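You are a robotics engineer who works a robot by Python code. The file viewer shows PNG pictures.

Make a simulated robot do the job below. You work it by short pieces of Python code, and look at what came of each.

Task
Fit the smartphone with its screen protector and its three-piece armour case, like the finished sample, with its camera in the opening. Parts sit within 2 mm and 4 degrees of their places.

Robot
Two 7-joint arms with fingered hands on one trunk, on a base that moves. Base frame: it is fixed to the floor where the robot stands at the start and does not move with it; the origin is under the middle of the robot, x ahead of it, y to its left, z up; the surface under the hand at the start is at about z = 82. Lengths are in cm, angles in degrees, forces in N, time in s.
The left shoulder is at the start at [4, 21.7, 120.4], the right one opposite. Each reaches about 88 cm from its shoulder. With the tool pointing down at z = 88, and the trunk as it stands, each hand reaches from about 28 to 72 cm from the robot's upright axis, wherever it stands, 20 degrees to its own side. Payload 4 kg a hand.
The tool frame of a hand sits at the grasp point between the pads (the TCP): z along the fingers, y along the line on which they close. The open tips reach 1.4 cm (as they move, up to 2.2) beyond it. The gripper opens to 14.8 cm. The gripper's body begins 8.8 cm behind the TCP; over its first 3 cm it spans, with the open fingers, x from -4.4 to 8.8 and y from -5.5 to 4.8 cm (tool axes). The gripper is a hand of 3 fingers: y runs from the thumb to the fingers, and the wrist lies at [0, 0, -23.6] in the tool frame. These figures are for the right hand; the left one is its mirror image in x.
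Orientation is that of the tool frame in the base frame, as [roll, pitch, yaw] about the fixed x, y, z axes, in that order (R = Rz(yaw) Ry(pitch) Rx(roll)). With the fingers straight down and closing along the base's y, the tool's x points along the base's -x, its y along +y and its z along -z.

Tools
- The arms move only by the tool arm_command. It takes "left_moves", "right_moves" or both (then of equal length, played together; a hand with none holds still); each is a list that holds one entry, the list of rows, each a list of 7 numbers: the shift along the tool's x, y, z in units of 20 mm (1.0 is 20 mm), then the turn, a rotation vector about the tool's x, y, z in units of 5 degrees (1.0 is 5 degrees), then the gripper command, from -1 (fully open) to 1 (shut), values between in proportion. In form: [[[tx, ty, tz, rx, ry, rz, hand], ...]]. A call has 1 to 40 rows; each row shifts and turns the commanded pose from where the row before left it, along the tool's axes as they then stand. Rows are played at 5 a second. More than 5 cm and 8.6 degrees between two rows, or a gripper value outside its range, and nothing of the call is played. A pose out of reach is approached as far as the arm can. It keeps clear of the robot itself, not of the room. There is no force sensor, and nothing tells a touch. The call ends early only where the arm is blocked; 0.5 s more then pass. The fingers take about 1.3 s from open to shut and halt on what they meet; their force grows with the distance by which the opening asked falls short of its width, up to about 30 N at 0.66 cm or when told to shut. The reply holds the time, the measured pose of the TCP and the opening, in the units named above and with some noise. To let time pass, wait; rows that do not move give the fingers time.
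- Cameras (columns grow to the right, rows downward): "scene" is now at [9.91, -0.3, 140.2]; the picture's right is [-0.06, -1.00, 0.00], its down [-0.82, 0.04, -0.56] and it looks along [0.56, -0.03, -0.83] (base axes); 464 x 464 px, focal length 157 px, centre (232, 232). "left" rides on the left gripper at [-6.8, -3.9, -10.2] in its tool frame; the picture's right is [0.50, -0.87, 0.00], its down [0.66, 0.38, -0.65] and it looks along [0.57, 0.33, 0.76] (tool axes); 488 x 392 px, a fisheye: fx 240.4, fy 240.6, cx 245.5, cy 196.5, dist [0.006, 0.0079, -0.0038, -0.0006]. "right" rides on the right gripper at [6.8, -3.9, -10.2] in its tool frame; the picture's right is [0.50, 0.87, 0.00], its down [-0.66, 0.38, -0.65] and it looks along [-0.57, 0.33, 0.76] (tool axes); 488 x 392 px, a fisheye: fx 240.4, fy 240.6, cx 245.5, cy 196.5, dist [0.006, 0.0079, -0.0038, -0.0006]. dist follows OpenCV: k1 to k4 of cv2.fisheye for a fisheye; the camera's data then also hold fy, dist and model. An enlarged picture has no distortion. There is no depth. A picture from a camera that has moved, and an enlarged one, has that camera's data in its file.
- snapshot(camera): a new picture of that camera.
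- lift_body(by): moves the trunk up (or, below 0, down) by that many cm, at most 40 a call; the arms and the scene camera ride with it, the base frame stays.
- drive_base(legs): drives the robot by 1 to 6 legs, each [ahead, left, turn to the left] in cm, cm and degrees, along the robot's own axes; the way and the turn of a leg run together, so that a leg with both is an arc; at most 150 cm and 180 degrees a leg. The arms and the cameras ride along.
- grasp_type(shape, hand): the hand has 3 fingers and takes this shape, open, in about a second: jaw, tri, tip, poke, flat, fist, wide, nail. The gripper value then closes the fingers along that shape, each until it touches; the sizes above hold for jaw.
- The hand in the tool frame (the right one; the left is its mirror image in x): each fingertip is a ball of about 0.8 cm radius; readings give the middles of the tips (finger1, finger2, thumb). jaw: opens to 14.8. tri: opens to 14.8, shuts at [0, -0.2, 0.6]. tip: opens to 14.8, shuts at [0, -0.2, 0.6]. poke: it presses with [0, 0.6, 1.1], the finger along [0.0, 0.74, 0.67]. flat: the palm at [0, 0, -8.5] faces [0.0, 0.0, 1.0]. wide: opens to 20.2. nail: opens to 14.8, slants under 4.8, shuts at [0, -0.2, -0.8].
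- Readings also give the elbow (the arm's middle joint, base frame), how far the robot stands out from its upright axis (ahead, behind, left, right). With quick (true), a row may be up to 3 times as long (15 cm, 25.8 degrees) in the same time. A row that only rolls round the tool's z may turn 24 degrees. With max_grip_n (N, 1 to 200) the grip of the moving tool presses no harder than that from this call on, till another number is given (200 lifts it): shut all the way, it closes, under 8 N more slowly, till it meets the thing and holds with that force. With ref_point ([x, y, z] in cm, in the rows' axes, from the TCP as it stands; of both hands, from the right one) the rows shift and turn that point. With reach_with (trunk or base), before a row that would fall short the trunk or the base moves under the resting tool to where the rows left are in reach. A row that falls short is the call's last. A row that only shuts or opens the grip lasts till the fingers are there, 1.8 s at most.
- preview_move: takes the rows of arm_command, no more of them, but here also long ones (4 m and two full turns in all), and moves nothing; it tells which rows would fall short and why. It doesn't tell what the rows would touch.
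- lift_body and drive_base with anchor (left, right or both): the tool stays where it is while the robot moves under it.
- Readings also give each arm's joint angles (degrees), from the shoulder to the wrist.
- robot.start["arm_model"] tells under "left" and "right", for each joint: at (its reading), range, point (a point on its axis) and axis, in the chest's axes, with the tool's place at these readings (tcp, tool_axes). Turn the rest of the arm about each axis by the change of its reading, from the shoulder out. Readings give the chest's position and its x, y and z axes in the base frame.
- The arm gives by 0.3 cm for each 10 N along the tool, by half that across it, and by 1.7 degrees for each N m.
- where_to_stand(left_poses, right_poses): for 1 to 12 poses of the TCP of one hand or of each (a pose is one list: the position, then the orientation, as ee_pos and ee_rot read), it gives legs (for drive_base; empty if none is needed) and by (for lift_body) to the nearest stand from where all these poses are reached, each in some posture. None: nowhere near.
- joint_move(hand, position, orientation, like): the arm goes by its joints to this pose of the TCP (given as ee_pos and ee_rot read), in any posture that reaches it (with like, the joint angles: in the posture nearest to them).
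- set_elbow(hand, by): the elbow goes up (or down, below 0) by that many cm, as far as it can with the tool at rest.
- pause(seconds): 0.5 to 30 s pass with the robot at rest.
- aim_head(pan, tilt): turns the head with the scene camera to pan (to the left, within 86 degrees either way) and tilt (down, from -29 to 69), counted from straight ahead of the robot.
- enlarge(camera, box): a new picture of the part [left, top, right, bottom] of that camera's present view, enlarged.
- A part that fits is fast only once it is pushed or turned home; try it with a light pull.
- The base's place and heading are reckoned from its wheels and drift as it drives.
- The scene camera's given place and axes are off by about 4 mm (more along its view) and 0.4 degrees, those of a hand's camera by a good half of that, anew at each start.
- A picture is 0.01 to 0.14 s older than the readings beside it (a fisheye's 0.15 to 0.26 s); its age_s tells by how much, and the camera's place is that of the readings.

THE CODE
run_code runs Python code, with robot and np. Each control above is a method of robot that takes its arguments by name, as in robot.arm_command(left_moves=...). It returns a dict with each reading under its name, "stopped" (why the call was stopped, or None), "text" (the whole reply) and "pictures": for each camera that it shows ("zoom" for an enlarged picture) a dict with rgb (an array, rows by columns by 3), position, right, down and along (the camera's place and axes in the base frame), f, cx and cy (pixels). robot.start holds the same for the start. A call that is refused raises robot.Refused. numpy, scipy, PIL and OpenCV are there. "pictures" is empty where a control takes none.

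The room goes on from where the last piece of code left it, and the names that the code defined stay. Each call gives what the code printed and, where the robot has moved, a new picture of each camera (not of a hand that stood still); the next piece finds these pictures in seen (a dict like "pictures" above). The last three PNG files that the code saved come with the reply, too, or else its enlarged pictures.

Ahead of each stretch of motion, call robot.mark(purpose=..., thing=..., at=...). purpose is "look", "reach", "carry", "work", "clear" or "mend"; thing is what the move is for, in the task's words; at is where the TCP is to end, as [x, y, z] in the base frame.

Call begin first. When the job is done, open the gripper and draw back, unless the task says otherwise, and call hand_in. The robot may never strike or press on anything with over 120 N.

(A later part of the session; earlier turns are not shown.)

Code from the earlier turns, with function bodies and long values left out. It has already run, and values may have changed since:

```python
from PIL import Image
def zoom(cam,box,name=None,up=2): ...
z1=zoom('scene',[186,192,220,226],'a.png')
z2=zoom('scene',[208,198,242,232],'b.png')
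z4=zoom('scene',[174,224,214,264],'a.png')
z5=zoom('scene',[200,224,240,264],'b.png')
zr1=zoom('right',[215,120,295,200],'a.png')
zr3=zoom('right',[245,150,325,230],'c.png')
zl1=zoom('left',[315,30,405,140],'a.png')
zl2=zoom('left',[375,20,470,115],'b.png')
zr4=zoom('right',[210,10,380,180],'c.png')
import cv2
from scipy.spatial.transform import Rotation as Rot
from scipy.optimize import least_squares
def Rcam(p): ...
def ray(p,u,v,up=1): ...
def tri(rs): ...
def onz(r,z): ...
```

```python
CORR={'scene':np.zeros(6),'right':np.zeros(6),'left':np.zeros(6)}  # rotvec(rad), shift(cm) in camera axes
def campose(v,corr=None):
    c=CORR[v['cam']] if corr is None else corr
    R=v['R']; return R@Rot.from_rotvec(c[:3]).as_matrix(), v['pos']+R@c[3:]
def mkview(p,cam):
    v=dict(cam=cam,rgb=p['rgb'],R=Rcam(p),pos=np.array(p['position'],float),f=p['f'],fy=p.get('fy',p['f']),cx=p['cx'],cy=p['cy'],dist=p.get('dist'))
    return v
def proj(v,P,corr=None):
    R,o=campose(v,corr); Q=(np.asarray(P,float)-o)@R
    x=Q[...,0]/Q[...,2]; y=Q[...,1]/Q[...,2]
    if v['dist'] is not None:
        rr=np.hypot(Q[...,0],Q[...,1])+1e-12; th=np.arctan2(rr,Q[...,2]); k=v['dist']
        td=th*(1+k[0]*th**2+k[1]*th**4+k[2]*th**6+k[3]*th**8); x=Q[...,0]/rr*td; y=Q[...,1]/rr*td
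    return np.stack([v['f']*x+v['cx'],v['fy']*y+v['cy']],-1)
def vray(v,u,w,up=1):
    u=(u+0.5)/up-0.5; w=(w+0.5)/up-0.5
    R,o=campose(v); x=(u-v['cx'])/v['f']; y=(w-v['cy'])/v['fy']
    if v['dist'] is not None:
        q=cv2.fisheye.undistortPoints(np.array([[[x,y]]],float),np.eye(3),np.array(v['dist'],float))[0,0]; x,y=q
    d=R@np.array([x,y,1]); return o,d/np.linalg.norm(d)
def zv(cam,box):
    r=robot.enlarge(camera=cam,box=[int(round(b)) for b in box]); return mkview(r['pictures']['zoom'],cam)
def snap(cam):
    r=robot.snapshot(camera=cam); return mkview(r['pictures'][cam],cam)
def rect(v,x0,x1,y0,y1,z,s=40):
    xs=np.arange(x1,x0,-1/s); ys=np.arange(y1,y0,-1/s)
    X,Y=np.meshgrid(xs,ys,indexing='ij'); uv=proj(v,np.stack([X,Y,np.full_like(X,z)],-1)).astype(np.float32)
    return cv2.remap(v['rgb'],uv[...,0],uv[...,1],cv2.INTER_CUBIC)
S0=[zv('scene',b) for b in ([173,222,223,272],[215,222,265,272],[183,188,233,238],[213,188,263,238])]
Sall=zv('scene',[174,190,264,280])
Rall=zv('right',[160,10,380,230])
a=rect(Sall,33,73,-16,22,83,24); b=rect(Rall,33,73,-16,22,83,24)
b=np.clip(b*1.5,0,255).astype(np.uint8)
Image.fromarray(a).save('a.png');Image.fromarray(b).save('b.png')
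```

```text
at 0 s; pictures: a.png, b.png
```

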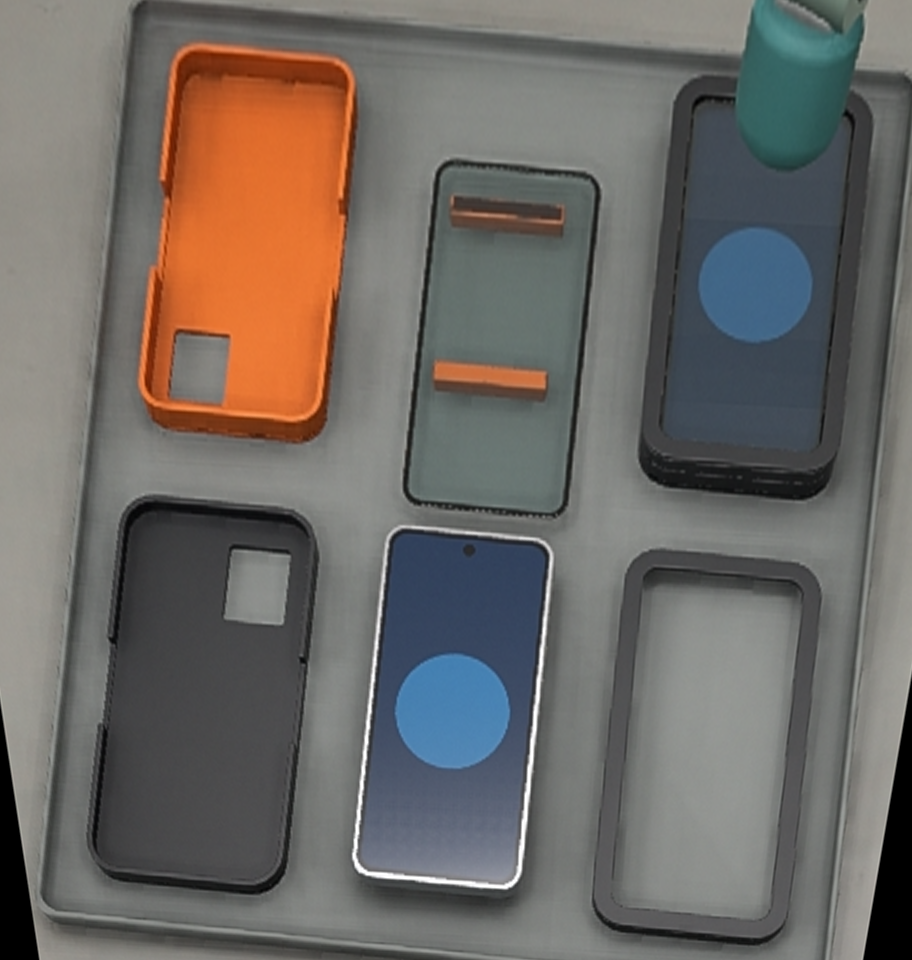

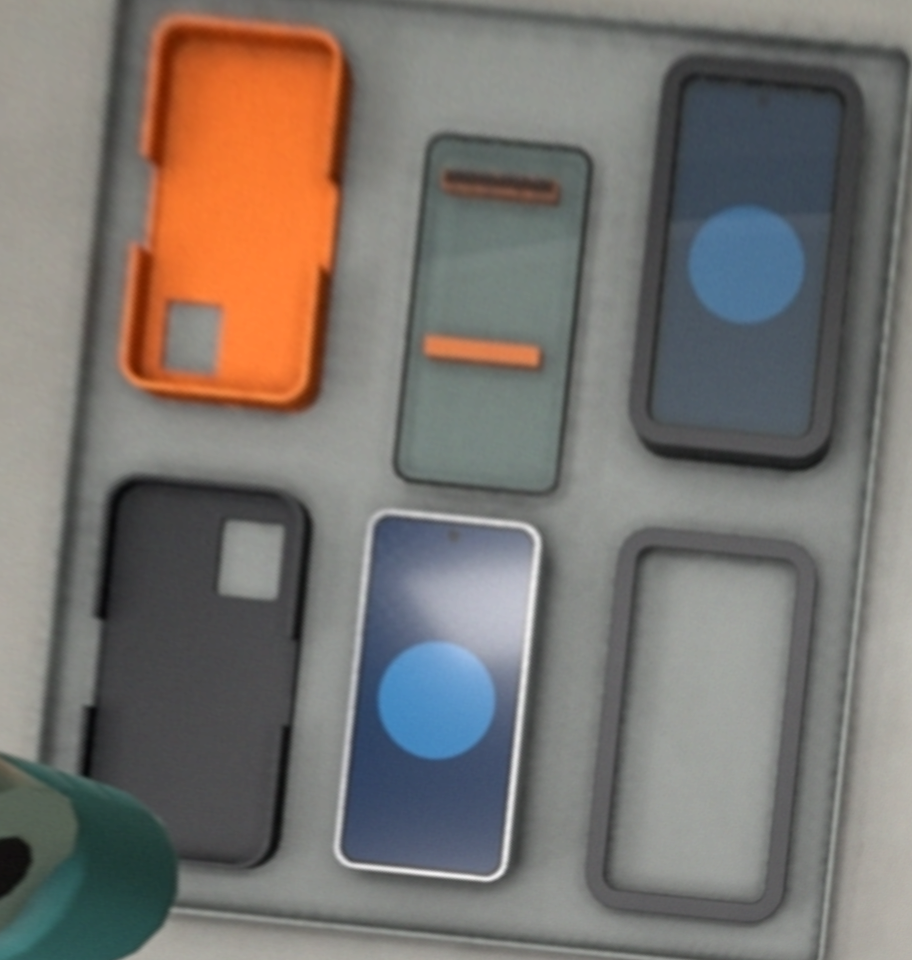

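```python
from scipy.ndimage import map_coordinates, gaussian_filter
def rr(a,b,r,step=0.25,notch=None,cx=0,cy=0,n=None):
    """points & outward normals of a rounded rectangle; fixed counts so that it is smooth in the parameters"""
    nl,ns,nc=n or (48,20,5)
    pts=[];nr=[]
    t=(np.arange(nl)+.5)/nl*2-1; s=(np.arange(ns)+.5)/ns*2-1; c=(np.arange(nc)+.5)/nc*np.pi/2
    for sg in(1,-1):
        pts.append(np.c_[t*(a-r),np.full(nl,sg*b)]); nr.append(np.tile([0,sg],(nl,1)))
        pts.append(np.c_[np.full(ns,sg*a),s*(b-r)]); nr.append(np.tile([sg,0],(ns,1)))
    for sx in(1,-1):
        for sy in(1,-1):
            nn=np.c_[sx*np.cos(c),sy*np.sin(c)]; pts.append(nn*r+[sx*(a-r),sy*(b-r)]); nr.append(nn)
    return np.vstack(pts)+[cx,cy],np.vstack(nr).astype(float)
def circ(r,cx=0,cy=0,n=40):
    c=np.arange(n)/n*2*np.pi; nn=np.c_[np.cos(c),np.sin(c)]; return nn*r+[cx,cy],nn
def partR(P,n): return Rot.from_euler('xyz',[P.get(n+'.roll',0),P.get(n+'.pitch',0),P[n+'.yaw']],degrees=True).as_matrix()
def partT(P,n): return np.array([P[n+'.x'],P[n+'.y'],P[n+'.z']])
# curves: name -> (pts2d, normals2d, z, vis, notchhalf); local origin at the part's underside
def curves(P,n):
    g=lambda k:P[n+'.'+k]
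    if n=='liner':
        a,b,r,t,h=g('a'),g('b'),g('r'),g('t'),g('h')
        return dict(to=(*rr(a,b,r),h,0,g('n')),ti=(*rr(a-t,b-t,r-t),h,0,g('n')),bo=(*rr(a,b,r),0,1,0),
                    hole=(*rr(g('ha'),g('hb'),0.05,cx=g('hx'),cy=g('hy'),n=(10,8,1)),g('f'),-1,0))
    if n=='shell':
        a,b,r,t,h=g('a'),g('b'),g('r'),g('t'),g('h')
        return dict(to=(*rr(a,b,r),h,0,g('n')),ti=(*rr(a-t,b-t,r-t),h,0,g('n')),bo=(*rr(a,b,r),0,1,0),
                    hole=(*rr(g('ha'),g('hb'),0.05,cx=g('hx'),cy=g('hy'),n=(10,8,1)),g('f'),1,0))
    if n=='phone':
        a,b,r,t,h=g('a'),g('b'),g('r'),g('t'),g('h')
        return dict(to=(*rr(a,b,r),h,0,0),ti=(*rr(a-t,b-t,r-t),h,0,0),disc=(*circ(g('dr'),g('dx')),h,0,0))
    if n=='glass':
        a,b,r,t,h=g('a'),g('b'),g('r'),g('t'),g('h')
        return dict(to=(*rr(a,b,r),h,-1,0),ti=(*rr(a-t,b-t,r-t),h,0,0),bo=(*rr(a,b,r),0,1,0))
    if n in('frame','sample'):
        a,b,r,t,h=[P['frame.'+k] for k in('a','b','r','t')]+[g('h')]
        d=dict(to=(*rr(a,b,r),h,0,0),ti=(*rr(P['frame.ai'],P['frame.bi'],P['frame.ri']),h,0,0))
        if n=='frame': d['bo']=(*rr(a,b,r),0,1,0)
        else: d['disc']=(*circ(P['phone.dr'],P['phone.dx']),g('hp'),0,0)
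        return d
def world(P,n,c):
    p,nr,z,vis,notch=c; R=partR(P,n)
    return np.c_[p,np.full(len(p),z)]@R.T+partT(P,n), np.c_[nr,np.zeros(len(p))]@R.T
def visible(v,W,N,c):
    p,nr,z,vis,notch=c; R,o=campose(v); d=o-W; d/=np.linalg.norm(d,axis=1)[:,None]
    s=(d*N).sum(1); m=np.ones(len(W),bool)
    if vis==1: m&=s>0.05
    if vis==-1: m&=s<0.02
    if notch: m&=np.abs(p[:,0])>notch
    uv=proj(v,W); H,Wd=v['rgb'].shape[:2]
    m&=(uv[:,0]>4)&(uv[:,0]<Wd-5)&(uv[:,1]>4)&(uv[:,1]<H-5)&(((W-o)@R)[:,2]>0)
    for (A,B,rad) in v.get('occ',[]):
        ts=np.linspace(0,1,12)[:,None]; C=A+(B-A)*ts
        for cc in C:
            tt=((cc-W)*d).sum(1); dist=np.linalg.norm(cc-W-np.maximum(tt,0)[:,None]*d,axis=1); m&=dist>rad
    return m
def overlay(v,P,parts,name,up=2,gain=1,matches=None,crop=None):
    im=cv2.resize(np.clip(v['rgb']*float(gain),0,255).astype(np.uint8),None,fx=up,fy=up,interpolation=cv2.INTER_CUBIC)
    cols=dict(to=(0,255,0),ti=(255,255,0),bo=(0,255,255),hole=(255,0,255),disc=(255,0,0))
    for n in parts:
        for k,c in curves(P,n).items():
            W,N=world(P,n,c); m=visible(v,W,N,c)
            for u in (proj(v,W[m])+.5)*up-.5: cv2.circle(im,(int(u[0]*16),int(u[1]*16)),20,cols.get(k,(255,255,255)),-1,cv2.LINE_AA,4)
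    if name: Image.fromarray(im).save(name)
    return im
def boxfor(base,P,n,size=None):
    c=curves(P,n)['to']; uv=proj(base,world(P,n,c)[0]); lo,hi=uv.min(0),uv.max(0); m=(lo+hi)/2; s=size or max(hi-lo)+10
    H,W=base['rgb'].shape[:2]; m=np.clip(m,s/2,[W-s/2,H-s/2])
    return [m[0]-s/2,m[1]-s/2,m[0]+s/2,m[1]+s/2]
P={}
def setp(n,**k):
    for a,b in k.items(): P[n+'.'+a]=b
px=lambda u,w:(73-w/24,22-u/24)
setp('liner',x=64.3,y=12.3,z=82.2,yaw=175.3,a=7.75,b=3.95,r=1.15,t=0.3,h=1.2,n=2.1,f=0.15,hx=5.4,hy=-1.75,ha=1.45,hb=1.17)
setp('shell',x=45.0,y=13.9,z=82.2,yaw=-4.7,a=8.05,b=4.2,r=1.4,t=0.25,h=0.7,n=2.1,f=0.15,hx=4.9,hy=-1.8,ha=1.57,hb=1.3)
setp('phone',x=43.8,y=3.4,z=83.3,yaw=-4.7,a=7.3,b=3.5,r=0.9,t=0.17,h=0.85,dr=2.35,dx=-0.2)
setp('glass',x=59.9,y=1.4,z=82.9,yaw=-4.7,a=7.2,b=3.4,r=0.8,t=0.2,h=0.1)
setp('frame',x=42.8,y=-7.3,z=82.2,yaw=-4.7,a=8.0,b=4.15,r=1.4,t=0.75,h=0.6,ai=7.25,bi=3.4,ri=0.6)
setp('sample',x=61.9,y=-9.1,z=82.2,yaw=-4.7,h=1.8,hp=1.5)
B0={c:mkview(robot.start['pictures'][c],c) for c in('scene','right','left')}
VR={n:zv('right',boxfor(B0['right'],P,n)) for n in('liner','shell','phone','glass','frame','sample')}
ims=[overlay(VR[n],P,[n],None,up=1,gain=1.4) for n in VR]
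Image.fromarray(np.vstack([np.hstack(ims[:3]),np.hstack(ims[3:])])).save('a.png')
```

```text
Traceback (most recent call last):
  File "code9", line 74, in <module>
    setp('liner',x=64.3,y=12.3,z=82.2,yaw=175.3,a=7.75,b=3.95,r=1.15,t=0.3,h=1.2,n=2.1,f=0.15,hx=5.4,hy=-1.75,ha=1.45,hb=1.17)
    ~~~~^^^^^^^^^^^^^^^^^^^^^^^^^^^^^^^^^^^^^^^^^^^^^^^^^^^^^^^^^^^^^^^^^^^^^^^^^^^^^^^^^^^^^^^^^^^^^^^^^^^^^^^^^^^^^^^^^^^^^^
TypeError: setp() got multiple values for argument 'n'
at 0 s; pictures: none, as the robot has not moved
```

```python
def setp(nm,**k):
    for a,b in k.items(): P[nm+'.'+a]=b
setp('liner',x=64.3,y=12.3,z=82.2,yaw=175.3,a=7.75,b=3.95,r=1.15,t=0.3,h=1.2,n=2.1,f=0.15,hx=5.4,hy=-1.75,ha=1.45,hb=1.17)
setp('shell',x=45.0,y=13.9,z=82.2,yaw=-4.7,a=8.05,b=4.2,r=1.4,t=0.25,h=0.7,n=2.1,f=0.15,hx=4.9,hy=-1.8,ha=1.57,hb=1.3)
setp('phone',x=43.8,y=3.4,z=83.3,yaw=-4.7,a=7.3,b=3.5,r=0.9,t=0.17,h=0.85,dr=2.35,dx=-0.2)
setp('glass',x=59.9,y=1.4,z=82.9,yaw=-4.7,a=7.2,b=3.4,r=0.8,t=0.2,h=0.1)
setp('frame',x=42.8,y=-7.3,z=82.2,yaw=-4.7,a=8.0,b=4.15,r=1.4,t=0.75,h=0.6,ai=7.25,bi=3.4,ri=0.6)
setp('sample',x=61.9,y=-9.1,z=82.2,yaw=-4.7,h=1.8,hp=1.5)
B0={c:mkview(robot.start['pictures'][c],c) for c in('scene','right','left')}
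PARTS=('liner','shell','phone','glass','frame','sample')
VR={n:zv('right',boxfor(B0['right'],P,n)) for n in PARTS}
VS={n:zv('scene',boxfor(B0['scene'],P,n)) for n in PARTS}
VL={n:zv('left',boxfor(B0['left'],P,n)) for n in ('shell','phone','frame')}
VL['all']=zl2v=mkview(zl2,'left')
def sheet(V,name,gain=1,parts=None):
    ims=[overlay(V[n],P,parts or ([n] if n in PARTS else PARTS),None,up=1,gain=gain) for n in V]
    while len(ims)%3: ims.append(ims[0]*0)
    Image.fromarray(np.vstack([np.hstack(ims[i:i+3]) for i in range(0,len(ims),3)])).save(name)
sheet(VR,'a.png',1.4);sheet(VS,'b.png');sheet(VL,'c.png')
```

```text
at 0 s; pictures: a.png, b.png, c.png
```

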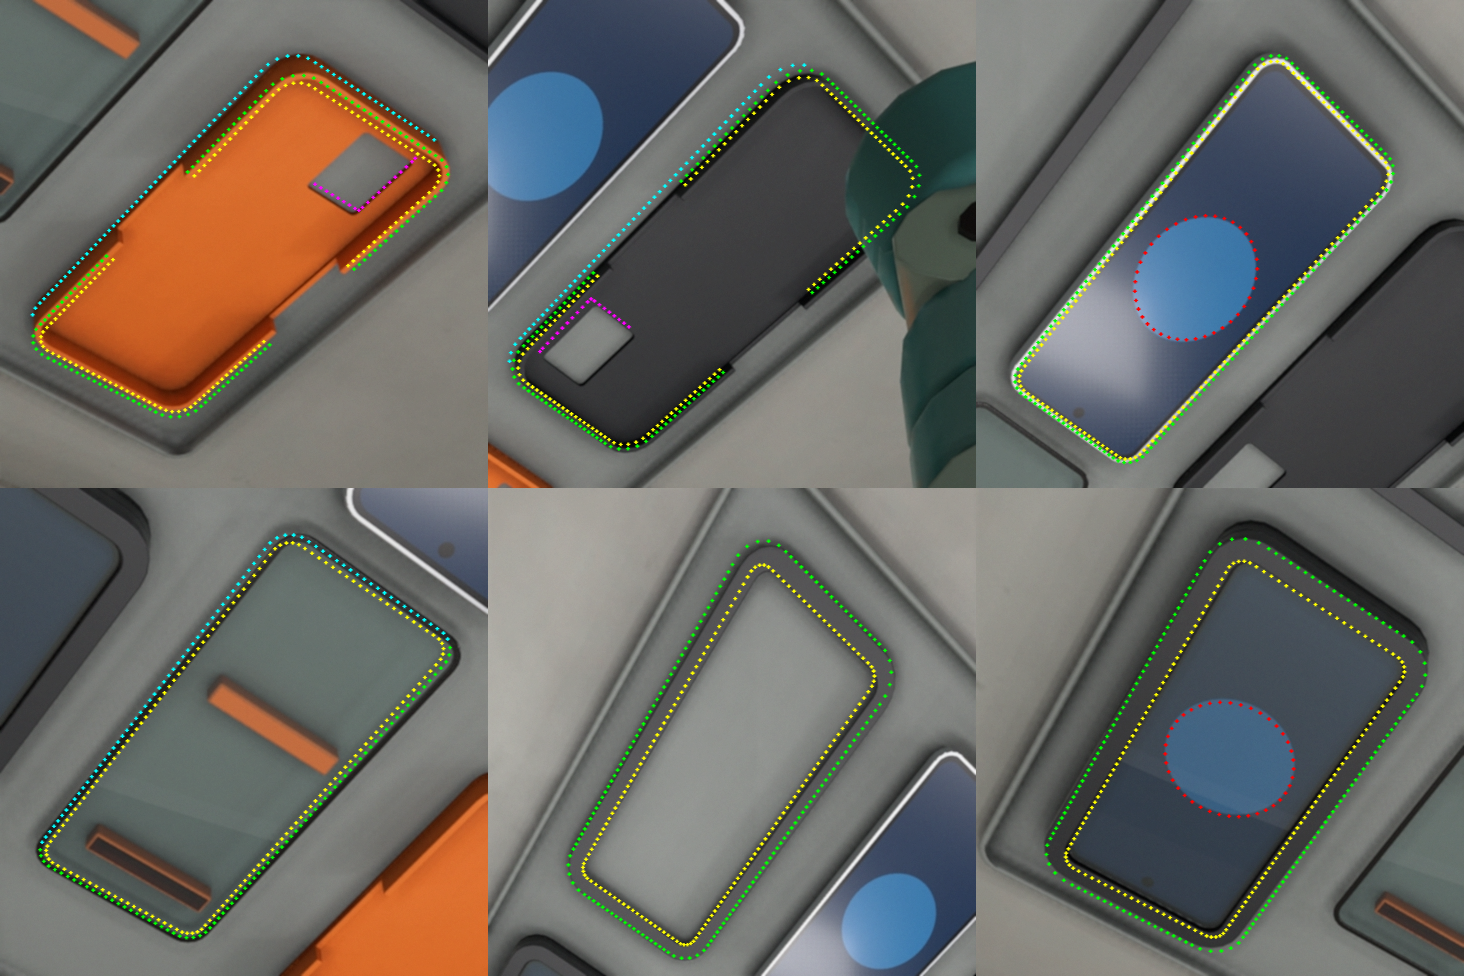

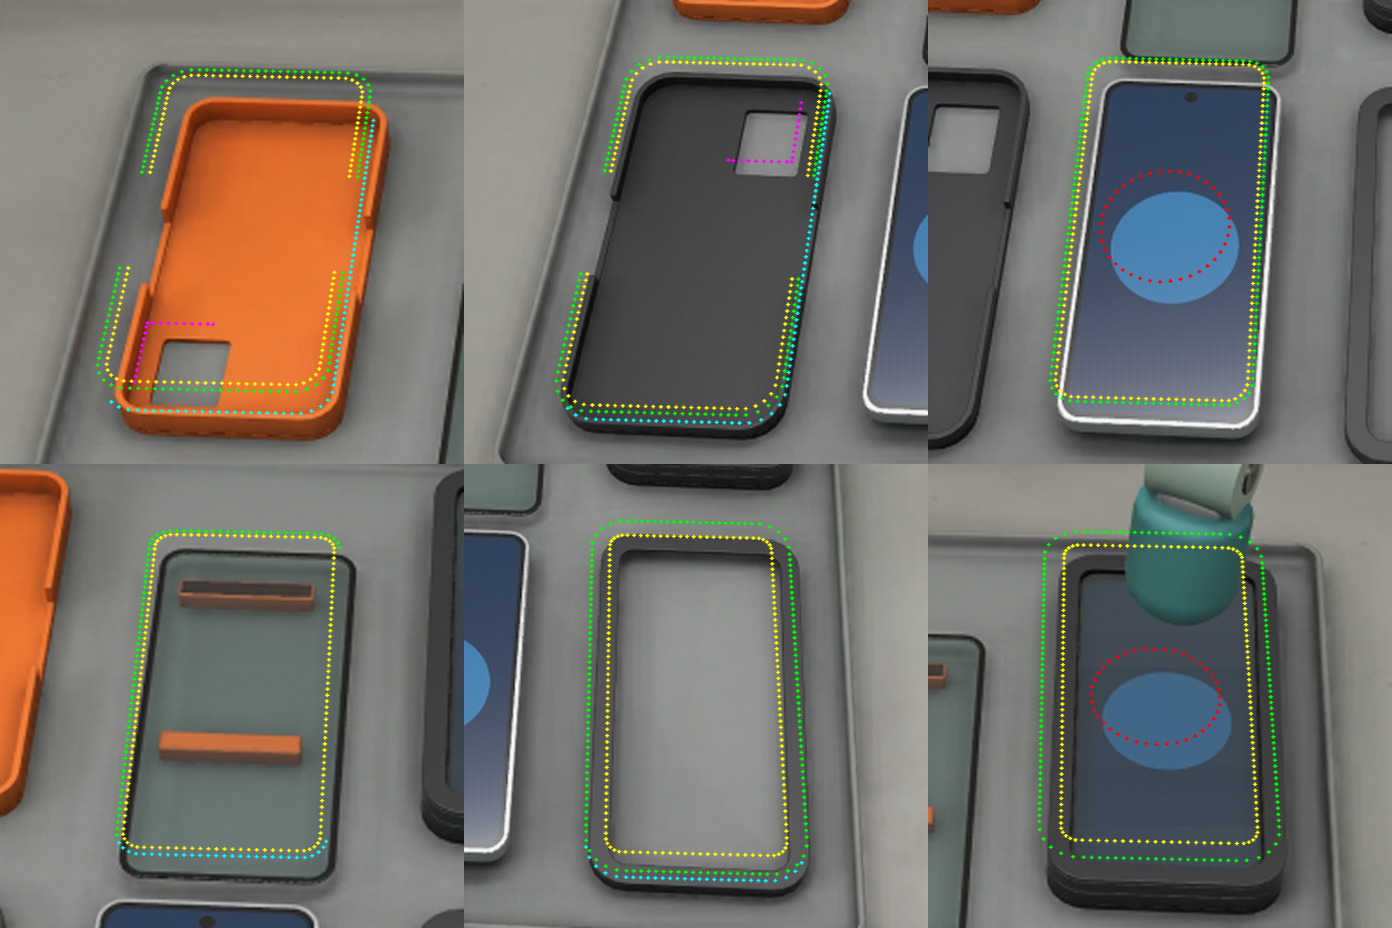

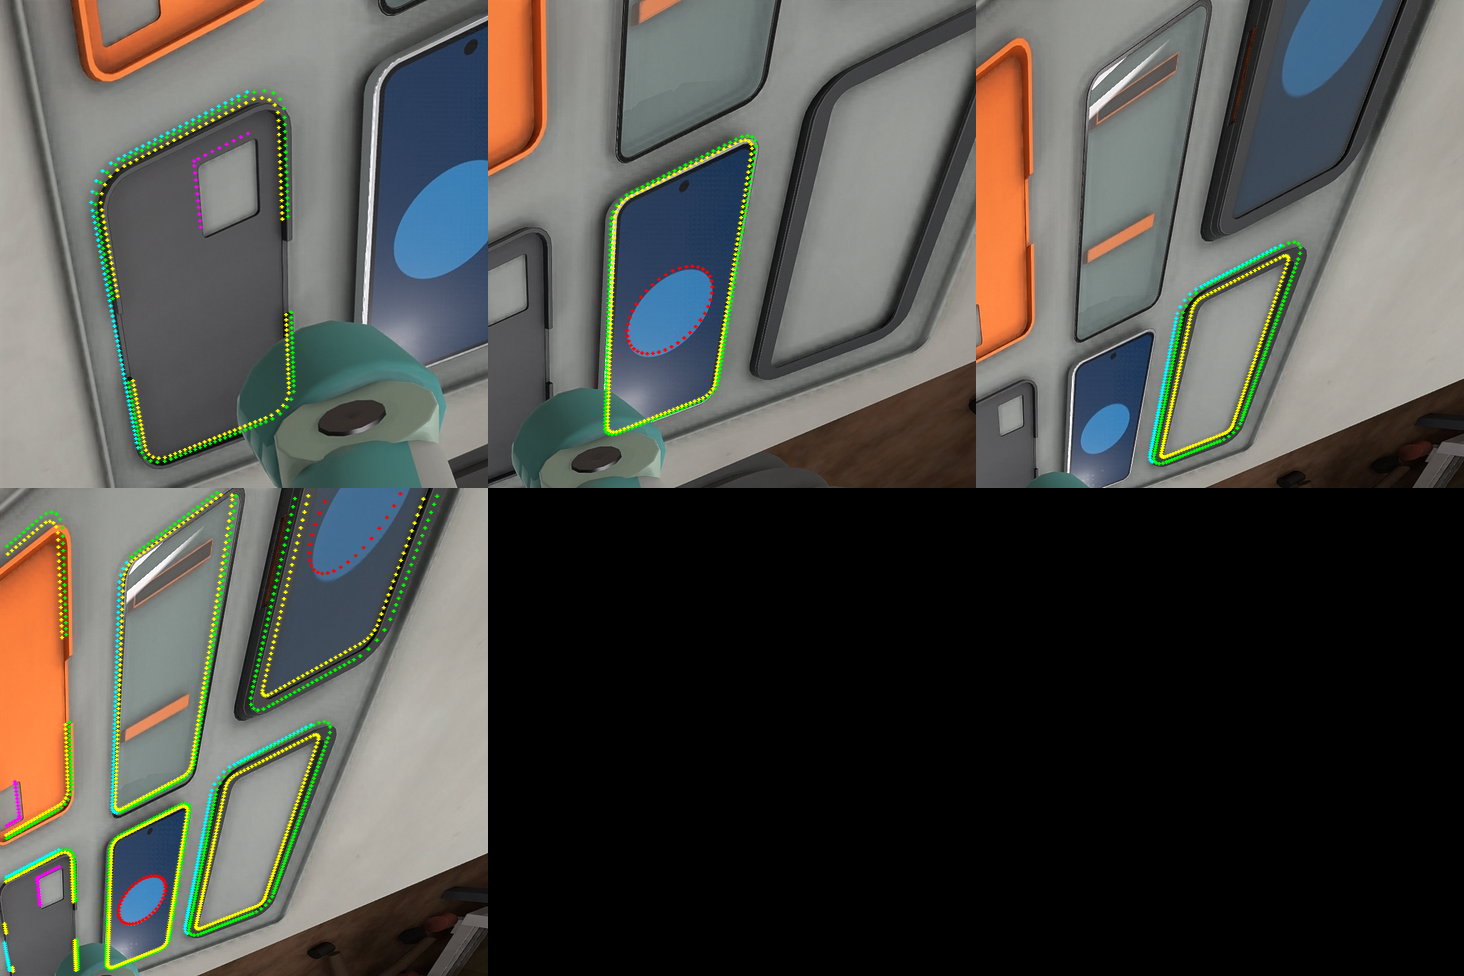

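```python
def mv(p,c): return mkview(p,c)
sz1,sz2,sz4,sz5=[mv(p,'scene') for p in(z1,z2,z4,z5)]; rz1,rz3,rz4=[mv(p,'right') for p in(zr1,zr3,zr4)]; lz1,lz2=[mv(p,'left') for p in(zl1,zl2)]
obs=[[(sz1,233,652),(rz3,671,471)],[(sz1,368,657),(rz3,585,416)],[(sz1,340,787),(rz3,692,315)],[(sz1,205,782),(rz3,779,375)],
[(sz5,481,153),(rz1,836,129),(lz1,863,126)],[(sz4,561,168),(lz1,353,346),(rz4,495,872)],[(sz4,696,172),(lz1,464,296),(rz4,460,846)],
[(sz4,669,311),(lz1,469,437),(rz4,505,801)],[(sz4,533,306),(lz1,364,485),(rz4,539,828)],[(sz2,258,519),(rz1,612,544),(lz2,250,485)],
[(sz2,530,529),(rz1,396,406),(lz2,377,411)],[(sz2,296,226),(rz1,381,798),(lz2,269,218)],[(sz2,555,233),(rz1,173,679),(lz2,425,101)]]
SIG={'scene':np.r_[[np.radians(.35)]*3,.3,.3,.6],'right':np.r_[[np.radians(.2)]*3,.17,.17,.3],'left':np.r_[[np.radians(.2)]*3,.17,.17,.3]}
X0=np.array([tri([vray(v,u,w,2) for v,u,w in o])[0] for o in obs])
def res(x):
    C=dict(scene=x[:6],right=x[6:12],left=x[12:18]); X=x[18:].reshape(-1,3); r=[C[k]/SIG[k] for k in C]
    for o,p in zip(obs,X):
        for v,u,w in o: r.append((proj(v,p,C[v['cam']])-((np.array([u,w])+.5)/2-.5))/v['f']/0.0007)
    return np.concatenate(r)
s=least_squares(res,np.r_[np.zeros(18),X0.ravel()],x_scale='jac')
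CORR.update(scene=s.x[:6],right=s.x[6:12],left=s.x[12:18]); print(CORR); print(s.x[18:].reshape(-1,3))
def chan(v,k):
    key='ch'+k
    if key not in v:
        im=v['rgb'].astype(float)
        c={'L':lambda:np.log(im.mean(2)+12),'O':lambda:(im[...,0]-im[...,2])/(im.sum(2)+30)*2,'B':lambda:np.log(im[...,2]+12)}[k]()
        v[key]=gaussian_filter(c,0.8)
    return v[key]
# (pts,normals,z,vis,notch) + (channel,polarity)
def curves(P,n):
    g=lambda k:P[n+'.'+k]
    if n in('liner','shell'):
        a,b,r,t,h=g('a'),g('b'),g('r'),g('t'),g('h'); O=rr(a,b,r); I=rr(a-t,b-t,r-t); Hh=rr(g('ha'),g('hb'),0.1,cx=g('hx'),cy=g('hy'),n=(10,8,0))
        ch,s=('O',-1) if n=='liner' else ('L',1)
        return dict(to=(*O,h,-1,g('n'),ch,s),tof=(*O,h,1,g('n'),'L',-1),ti=(*I,h,-1,g('n'),'L',1),bo=(*O,0,1,0,ch,s),
                    hole=(*Hh,g('f'),1,0,ch,-s),hole0=(*Hh,0,-1,0,ch,-s))
    if n=='phone':
        a,b,r,t,h=g('a'),g('b'),g('r'),g('t'),g('h')
        return dict(to=(*rr(a,b,r),h,0,0,'L',-1),ti=(*rr(a-t,b-t,r-t),h,0,0,'L',1),disc=(*circ(g('dr'),g('dx')),h,0,0,'B',-1))
    if n=='glass':
        a,b,r,t,h=g('a'),g('b'),g('r'),g('t'),g('h')
        return dict(to=(*rr(a,b,r),h,-1,0,'L',1),ti=(*rr(a-t,b-t,r-t),h,0,0,'L',-1),bo=(*rr(a,b,r),0,1,0,'L',1))
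    if n in('frame','sample'):
        a,b,r=[P['frame.'+k] for k in('a','b','r')]; h=g('h'); O=rr(a,b,r); I=rr(P['frame.ai'],P['frame.bi'],P['frame.ri'])
        d=dict(to=(*O,h,-1,0,'L',1),tof=(*O,h,1,0,'L',-1),ti=(*I,h,-1,0,'L',1),bo=(*O,0,1,0,'L',1))
        if n=='frame': d['tif']=(*I,h,1,0,'L',-1)
        else: d['disc']=(*circ(P['phone.dr'],P['phone.dx']),g('hp'),0,0,'B',-1)
        return d
def world(P,n,c):
    p,nr,z=c[:3]; R=partR(P,n)
    return np.c_[p,np.full(len(p),z)]@R.T+partT(P,n), np.c_[nr,np.zeros(len(p))]@R.T
_vis=visible
def visible(v,W,N,c): return _vis(v,W,N,c[:5])
def match(v,P,n,rad,keys=None,thr=0.02):
    out=[]
    for k,c in curves(P,n).items():
        if keys and k not in keys: continue
        W,N=world(P,n,c); m=visible(v,W,N,c)
        if 'mask' in v: m&=v['mask'](n,k,c[0])
        idx=np.where(m)[0]
        if not len(idx): continue
        W=W[idx];N=N[idx]; uv=proj(v,W); T=np.cross(partR(P,n)[:,2],N); t=proj(v,W+T*.01)-uv; scale=np.linalg.norm(t,axis=1)/.01; t/=np.linalg.norm(t,axis=1)[:,None]
        nn=np.c_[-t[:,1],t[:,0]]; nn*=np.sign(((proj(v,W+N*.01)-uv)*nn).sum(1))[:,None]
        R_=max(2.5,rad*np.median(scale)); ss=np.arange(-R_,R_+.01,.25); img=chan(v,c[5]); prof=0
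        for o in(-2,0,2):
            q=uv[:,None]+ss[None,:,None]*nn[:,None]+o*t[:,None]
            prof=prof+(map_coordinates(img,[q[...,1]+.5*nn[:,1:2],q[...,0]+.5*nn[:,0:1]],order=1,mode='nearest')-map_coordinates(img,[q[...,1]-.5*nn[:,1:2],q[...,0]-.5*nn[:,0:1]],order=1,mode='nearest'))/3
        prof=gaussian_filter(prof*c[6],(0,1.5)); j=prof.argmax(1); pk=prof.max(1); ok=(pk>thr)&(j>0)&(j<len(ss)-1)
        if ok.any(): out.append((v,n,k,idx[ok],uv[ok]+ss[j[ok],None]*nn[ok],nn[ok],scale[ok]))
    return out
def fit(P,pairs,free,cams=(),rads=(0.4,0.25,0.15,0.1),sig=0.02,verbose=True,keys=None,prior=None):
    P=dict(P)
    for rad in rads:
        M=[m for v,n in pairs for m in match(v,P,n,rad,keys.get(n) if keys else None)]
        def res(x,split=False):
            Q=dict(P); Q.update(zip(free,x)); C=dict(CORR)
            if 'tray' in Q:
                for n in Q.get('ontray',()): Q[n+'.z']=Q['tray']
            for i,c in enumerate(cams): C[c]=x[len(free)+6*i:len(free)+6*i+6]
            cache={}; r=[]
            for v,n,k,idx,tg,nn,sc in M:
                if n not in cache: cache[n]={kk:world(Q,n,c)[0] for kk,c in curves(Q,n).items()}
                e=((proj(v,cache[n][k][idx],C[v['cam']])-tg)*nn).sum(1)/sc
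                r.append(e if split else np.sign(e)*np.sqrt(np.log1p((e/(rad/3))**2))*(rad/3)/sig*0.3)
            if split: return r,Q,C
            return np.concatenate(r+[C[c]/SIG[c] for c in cams]+[np.array([(Q[k]-m)/s for k,(m,s) in (prior or {}).items()])]+[(x[:len(free)]-[P[k] for k in free])*0.05])
        x0=np.concatenate([[P[k] for k in free]]+[CORR[c] for c in cams])
        s=least_squares(res,x0,x_scale='jac',max_nfev=15); r,P,C=res(s.x,True); CORR.update(C)
    if verbose:
        e=np.concatenate(r); print('n',len(e),'median |e| mm',round(np.median(np.abs(e))*10,3),'rms',round(e.std()*10,3))
    return P
def show(P,n): print(n,{k.split('.')[1]:round(float(v),3) for k,v in P.items() if k.startswith(n+'.')})
pairs=[(V[n],n) for V in(VR,VS) for n in PARTS]+[(VL[n],n) for n in('shell','phone','frame')]+[(VL['all'],n) for n in('glass','liner','sample')]
P['tray']=82.2;P['ontray']=('liner','shell','frame','sample')
P1=fit(P,pairs,[n+'.'+k for n in PARTS for k in('x','y','yaw')]+['tray','phone.z','glass.z'],rads=(0.5,0.4,0.3))
free=[n+'.'+k for n in PARTS for k in('x','y','yaw')]+['tray','phone.z','glass.z','sample.h','sample.hp']+[n+'.'+k for n in('liner','shell') for k in('a','b','r','t','h','hx','hy','ha','hb','f')]+['phone.'+k for k in('a','b','r','t','dr','dx')]+['glass.'+k for k in('a','b','r','t','h')]+['frame.'+k for k in('a','b','r','h','ai','bi','ri')]
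P1=fit(P1,pairs,free,cams=('scene','right','left'),rads=(0.3,0.2,0.15,0.1))
for n in PARTS: show(P1,n)
print(CORR)
P=P1; sheet(VR,'a.png',1.4);sheet(VS,'b.png');sheet(VL,'c.png')
```

```text
{'scene': array([ 0.005, -0.003,  0.001, -0.073, -0.242, -0.213]), 'right': array([ 0.003,  0.   , -0.001,  0.029, -0.078, -0.082]), 'left': array([ 0.001, -0.002, -0.001, -0.006, -0.037,  0.012])}
[[60.49  15.275 82.479]
 [60.146 12.87  82.636]
 [57.295 13.186 82.561]
 [57.591 15.542 82.5  ]
 [50.141  2.684 83.921]
 [51.304 12.879 82.546]
 [50.993 10.302 82.565]
 [47.852 10.636 82.579]
 [48.107 13.206 82.539]
 [58.733  4.198 83.008]
 [58.283 -0.522 82.974]
 [65.514  3.494 83.141]
 [65.258 -1.252 83.055]]
n 5119 median |e| mm 0.55 rms 0.944
n 5094 median |e| mm 0.114 rms 0.337
liner {'x': 63.843, 'y': 12.071, 'z': 82.443, 'yaw': 174.059, 'a': 7.685, 'b': 3.868, 'r': 1.212, 't': 0.266, 'h': 1.139, 'n': 2.1, 'f': 0.138, 'hx': 10.08, 'hy': -1.722, 'ha': 4.291, 'hb': 1.2}
shell {'x': 44.847, 'y': 14.018, 'z': 82.443, 'yaw': -5.839, 'a': 7.889, 'b': 4.107, 'r': 1.487, 't': 0.096, 'h': 0.67, 'n': 2.1, 'f': 0.262, 'hx': 5.025, 'hy': -1.703, 'ha': 1.603, 'hb': 1.309}
phone {'x': 43.751, 'y': 3.4, 'z': 83.086, 'yaw': -5.908, 'a': 7.346, 'b': 3.526, 'r': 0.904, 't': 0.178, 'h': 0.85, 'dr': 2.374, 'dx': -0.204}
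glass {'x': 59.692, 'y': 1.405, 'z': 83.112, 'yaw': -6.008, 'a': 7.323, 'b': 3.503, 'r': 0.89, 't': 0.211, 'h': 0.072}
frame {'x': 42.645, 'y': -7.215, 'z': 82.443, 'yaw': -5.905, 'a': 7.98, 'b': 4.166, 'r': 1.529, 't': 0.75, 'h': 0.71, 'ai': 7.215, 'bi': 3.386, 'ri': 0.781}
sample {'x': 61.635, 'y': -9.207, 'z': 82.443, 'yaw': -5.955, 'h': 1.588, 'hp': 1.29}
{'scene': array([ 0.002, -0.004,  0.003, -0.061, -0.488, -0.426]), 'right': array([-0.001, -0.001, -0.   ,  0.062, -0.132, -0.153]), 'left': array([ 0.002, -0.   , -0.003, -0.017, -0.067,  0.094])}
at 0 s; pictures: a.png, b.png, c.png
```

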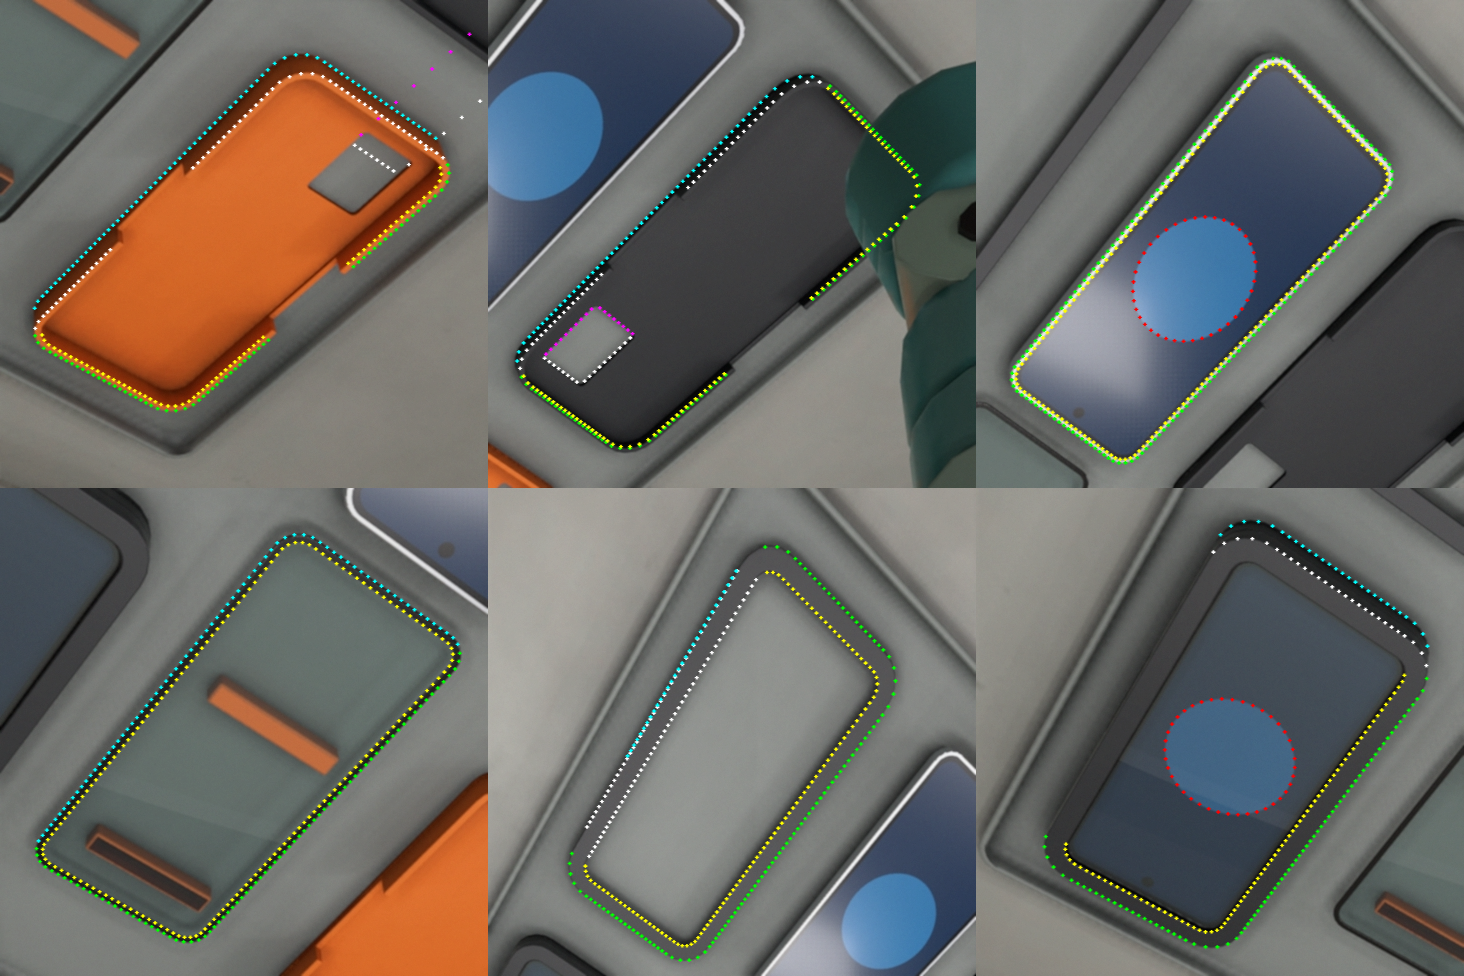

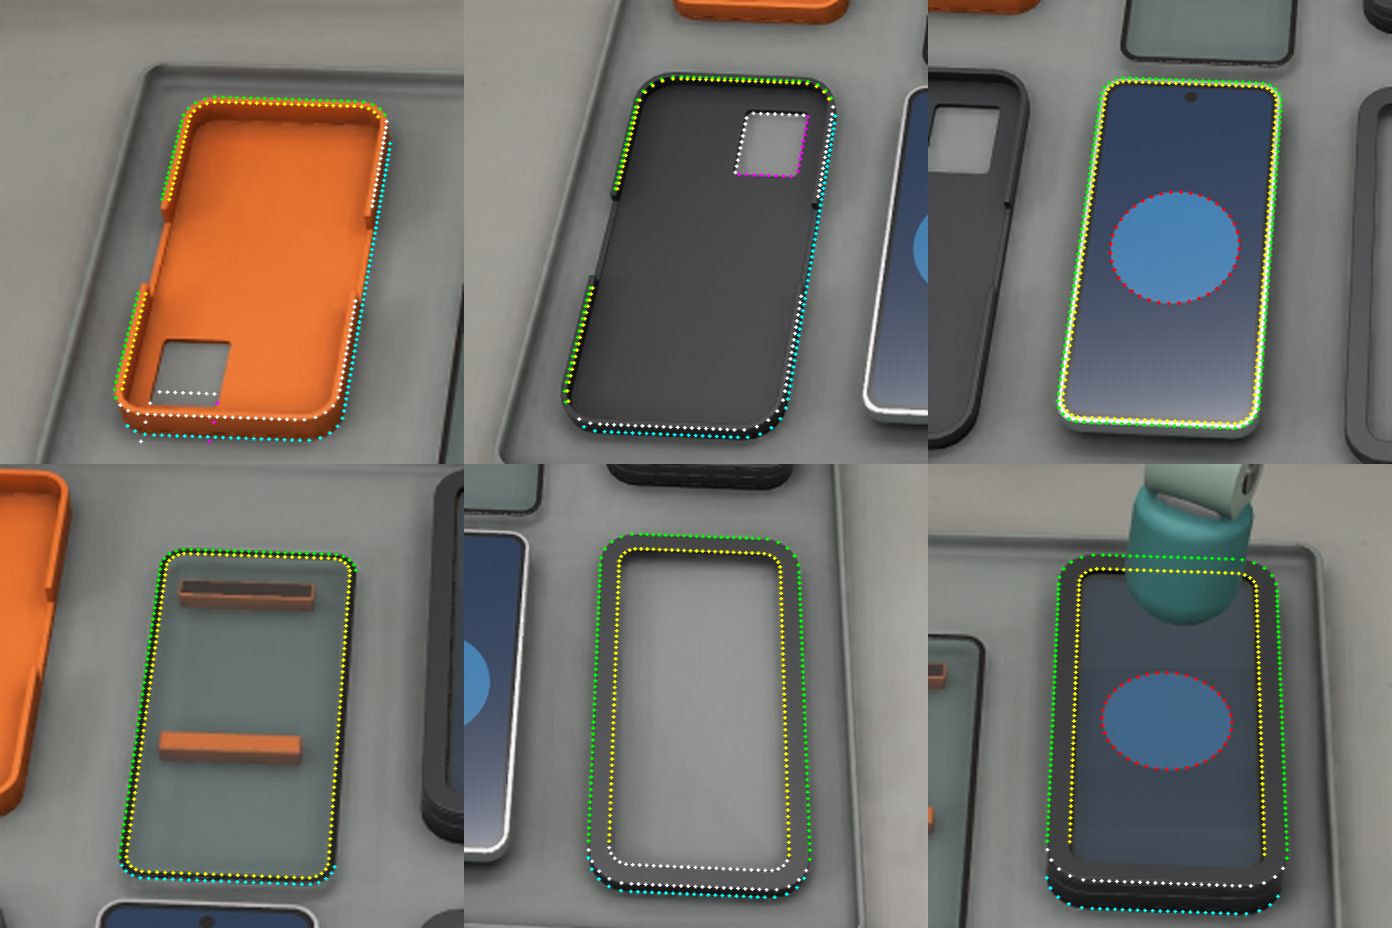

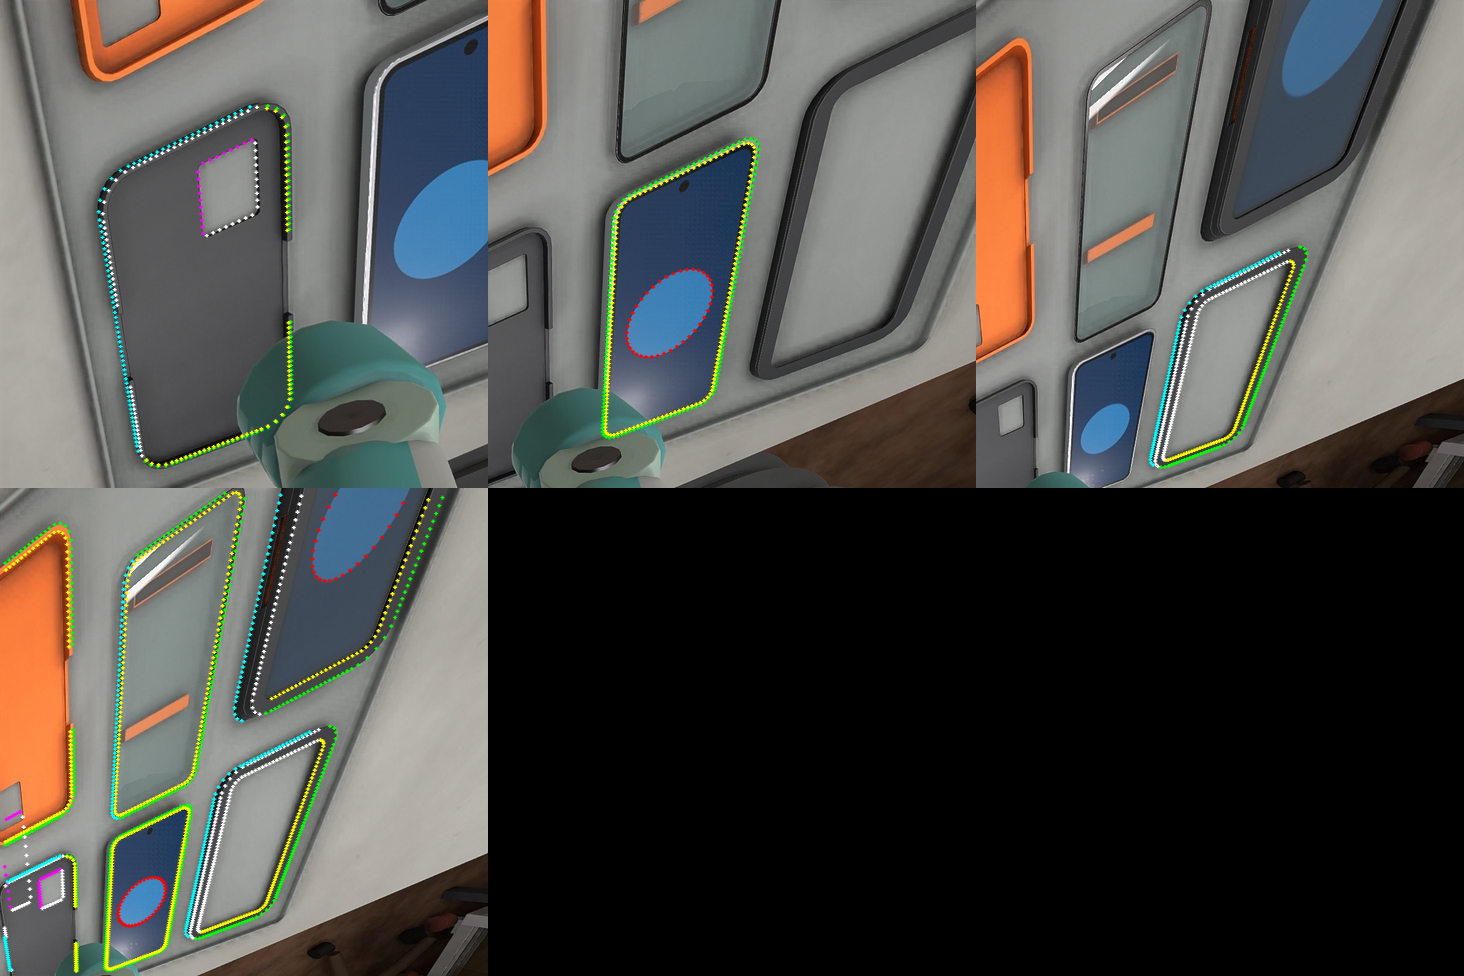

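```python
setp('liner',hx=5.03,ha=1.45,hy=-1.70,hb=1.18,f=0.15)
setp('shell',a=8.0,b=4.19,t=0.24,r=1.52,f=0.15,h=0.7,x=44.88,y=14.02)
P=fit(P,pairs,free,cams=('scene','right','left'),rads=(0.1,0.07,0.06))
for n in PARTS: show(P,n)
print(CORR)
def local_side(v,n,yl,x0=-9,x1=9,z0=-0.8,z1=2.0,s=55):
    xs=np.arange(x0,x1,1/s); zs=np.arange(z1,z0,-1/s); Z,X=np.meshgrid(zs,xs,indexing='ij')
    W=np.stack([X,np.full_like(X,yl),Z],-1)@partR(P,n).T+partT(P,n); uv=proj(v,W).astype(np.float32)
    im=cv2.remap(v['rgb'],uv[...,0],uv[...,1],cv2.INTER_CUBIC); im=np.clip((im/255.)**0.7*255*1.2,0,255).astype(np.uint8)
    for z in(0,0.5,1.0): 
        y=int((z1-z)*s); im[y,::12]=(0,255,0)
    for x in range(int(x0),int(x1)): im[-8:,int((x-x0)*s)]=(255,0,0)
    return im
ims=[local_side(VR['liner'],'liner',P['liner.b']),local_side(VR['liner'],'liner',-P['liner.b']+.27),local_side(VL['shell'],'shell',-P['shell.b']+.24),local_side(VR['shell'],'shell',-P['shell.b']),local_side(VL['all'],'sample',P['frame.b']),local_side(VL['shell'],'phone',P['phone.b'])]
Image.fromarray(np.vstack(ims)).save('a.png')
overlay(VL['shell'],P,['shell'],'b.png',up=2,gain=1.3)
```

```text
n 5161 median |e| mm 0.095 rms 0.252
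liner {'x': 63.817, 'y': 12.034, 'z': 82.531, 'yaw': 174.101, 'a': 7.683, 'b': 3.865, 'r': 1.206, 't': 0.271, 'h': 1.117, 'n': 2.1, 'f': 0.1, 'hx': 5.003, 'hy': -1.721, 'ha': 1.484, 'hb': 1.185}
shell {'x': 44.84, 'y': 13.986, 'z': 82.531, 'yaw': -5.931, 'a': 7.975, 'b': 4.157, 'r': 1.509, 't': 0.255, 'h': 0.833, 'n': 2.1, 'f': 0.2, 'hx': 5.026, 'hy': -1.705, 'ha': 1.592, 'hb': 1.296}
phone {'x': 43.747, 'y': 3.363, 'z': 83.151, 'yaw': -5.878, 'a': 7.336, 'b': 3.519, 'r': 0.895, 't': 0.174, 'h': 0.85, 'dr': 2.372, 'dx': -0.206}
glass {'x': 59.676, 'y': 1.379, 'z': 83.173, 'yaw': -5.975, 'a': 7.319, 'b': 3.498, 'r': 0.881, 't': 0.21, 'h': 0.08}
frame {'x': 42.645, 'y': -7.234, 'z': 82.531, 'yaw': -5.918, 'a': 7.972, 'b': 4.157, 'r': 1.514, 't': 0.75, 'h': 0.701, 'ai': 7.207, 'bi': 3.379, 'ri': 0.773}
sample {'x': 61.616, 'y': -9.22, 'z': 82.531, 'yaw': -5.931, 'h': 1.586, 'hp': 1.287}
{'scene': array([ 0.003, -0.003,  0.002, -0.054, -0.459, -0.401]), 'right': array([-0.001, -0.001, -0.001,  0.076, -0.126, -0.175]), 'left': array([ 0.002,  0.   , -0.002, -0.015, -0.082,  0.066])}
at 0 s; pictures: a.png, b.png
```

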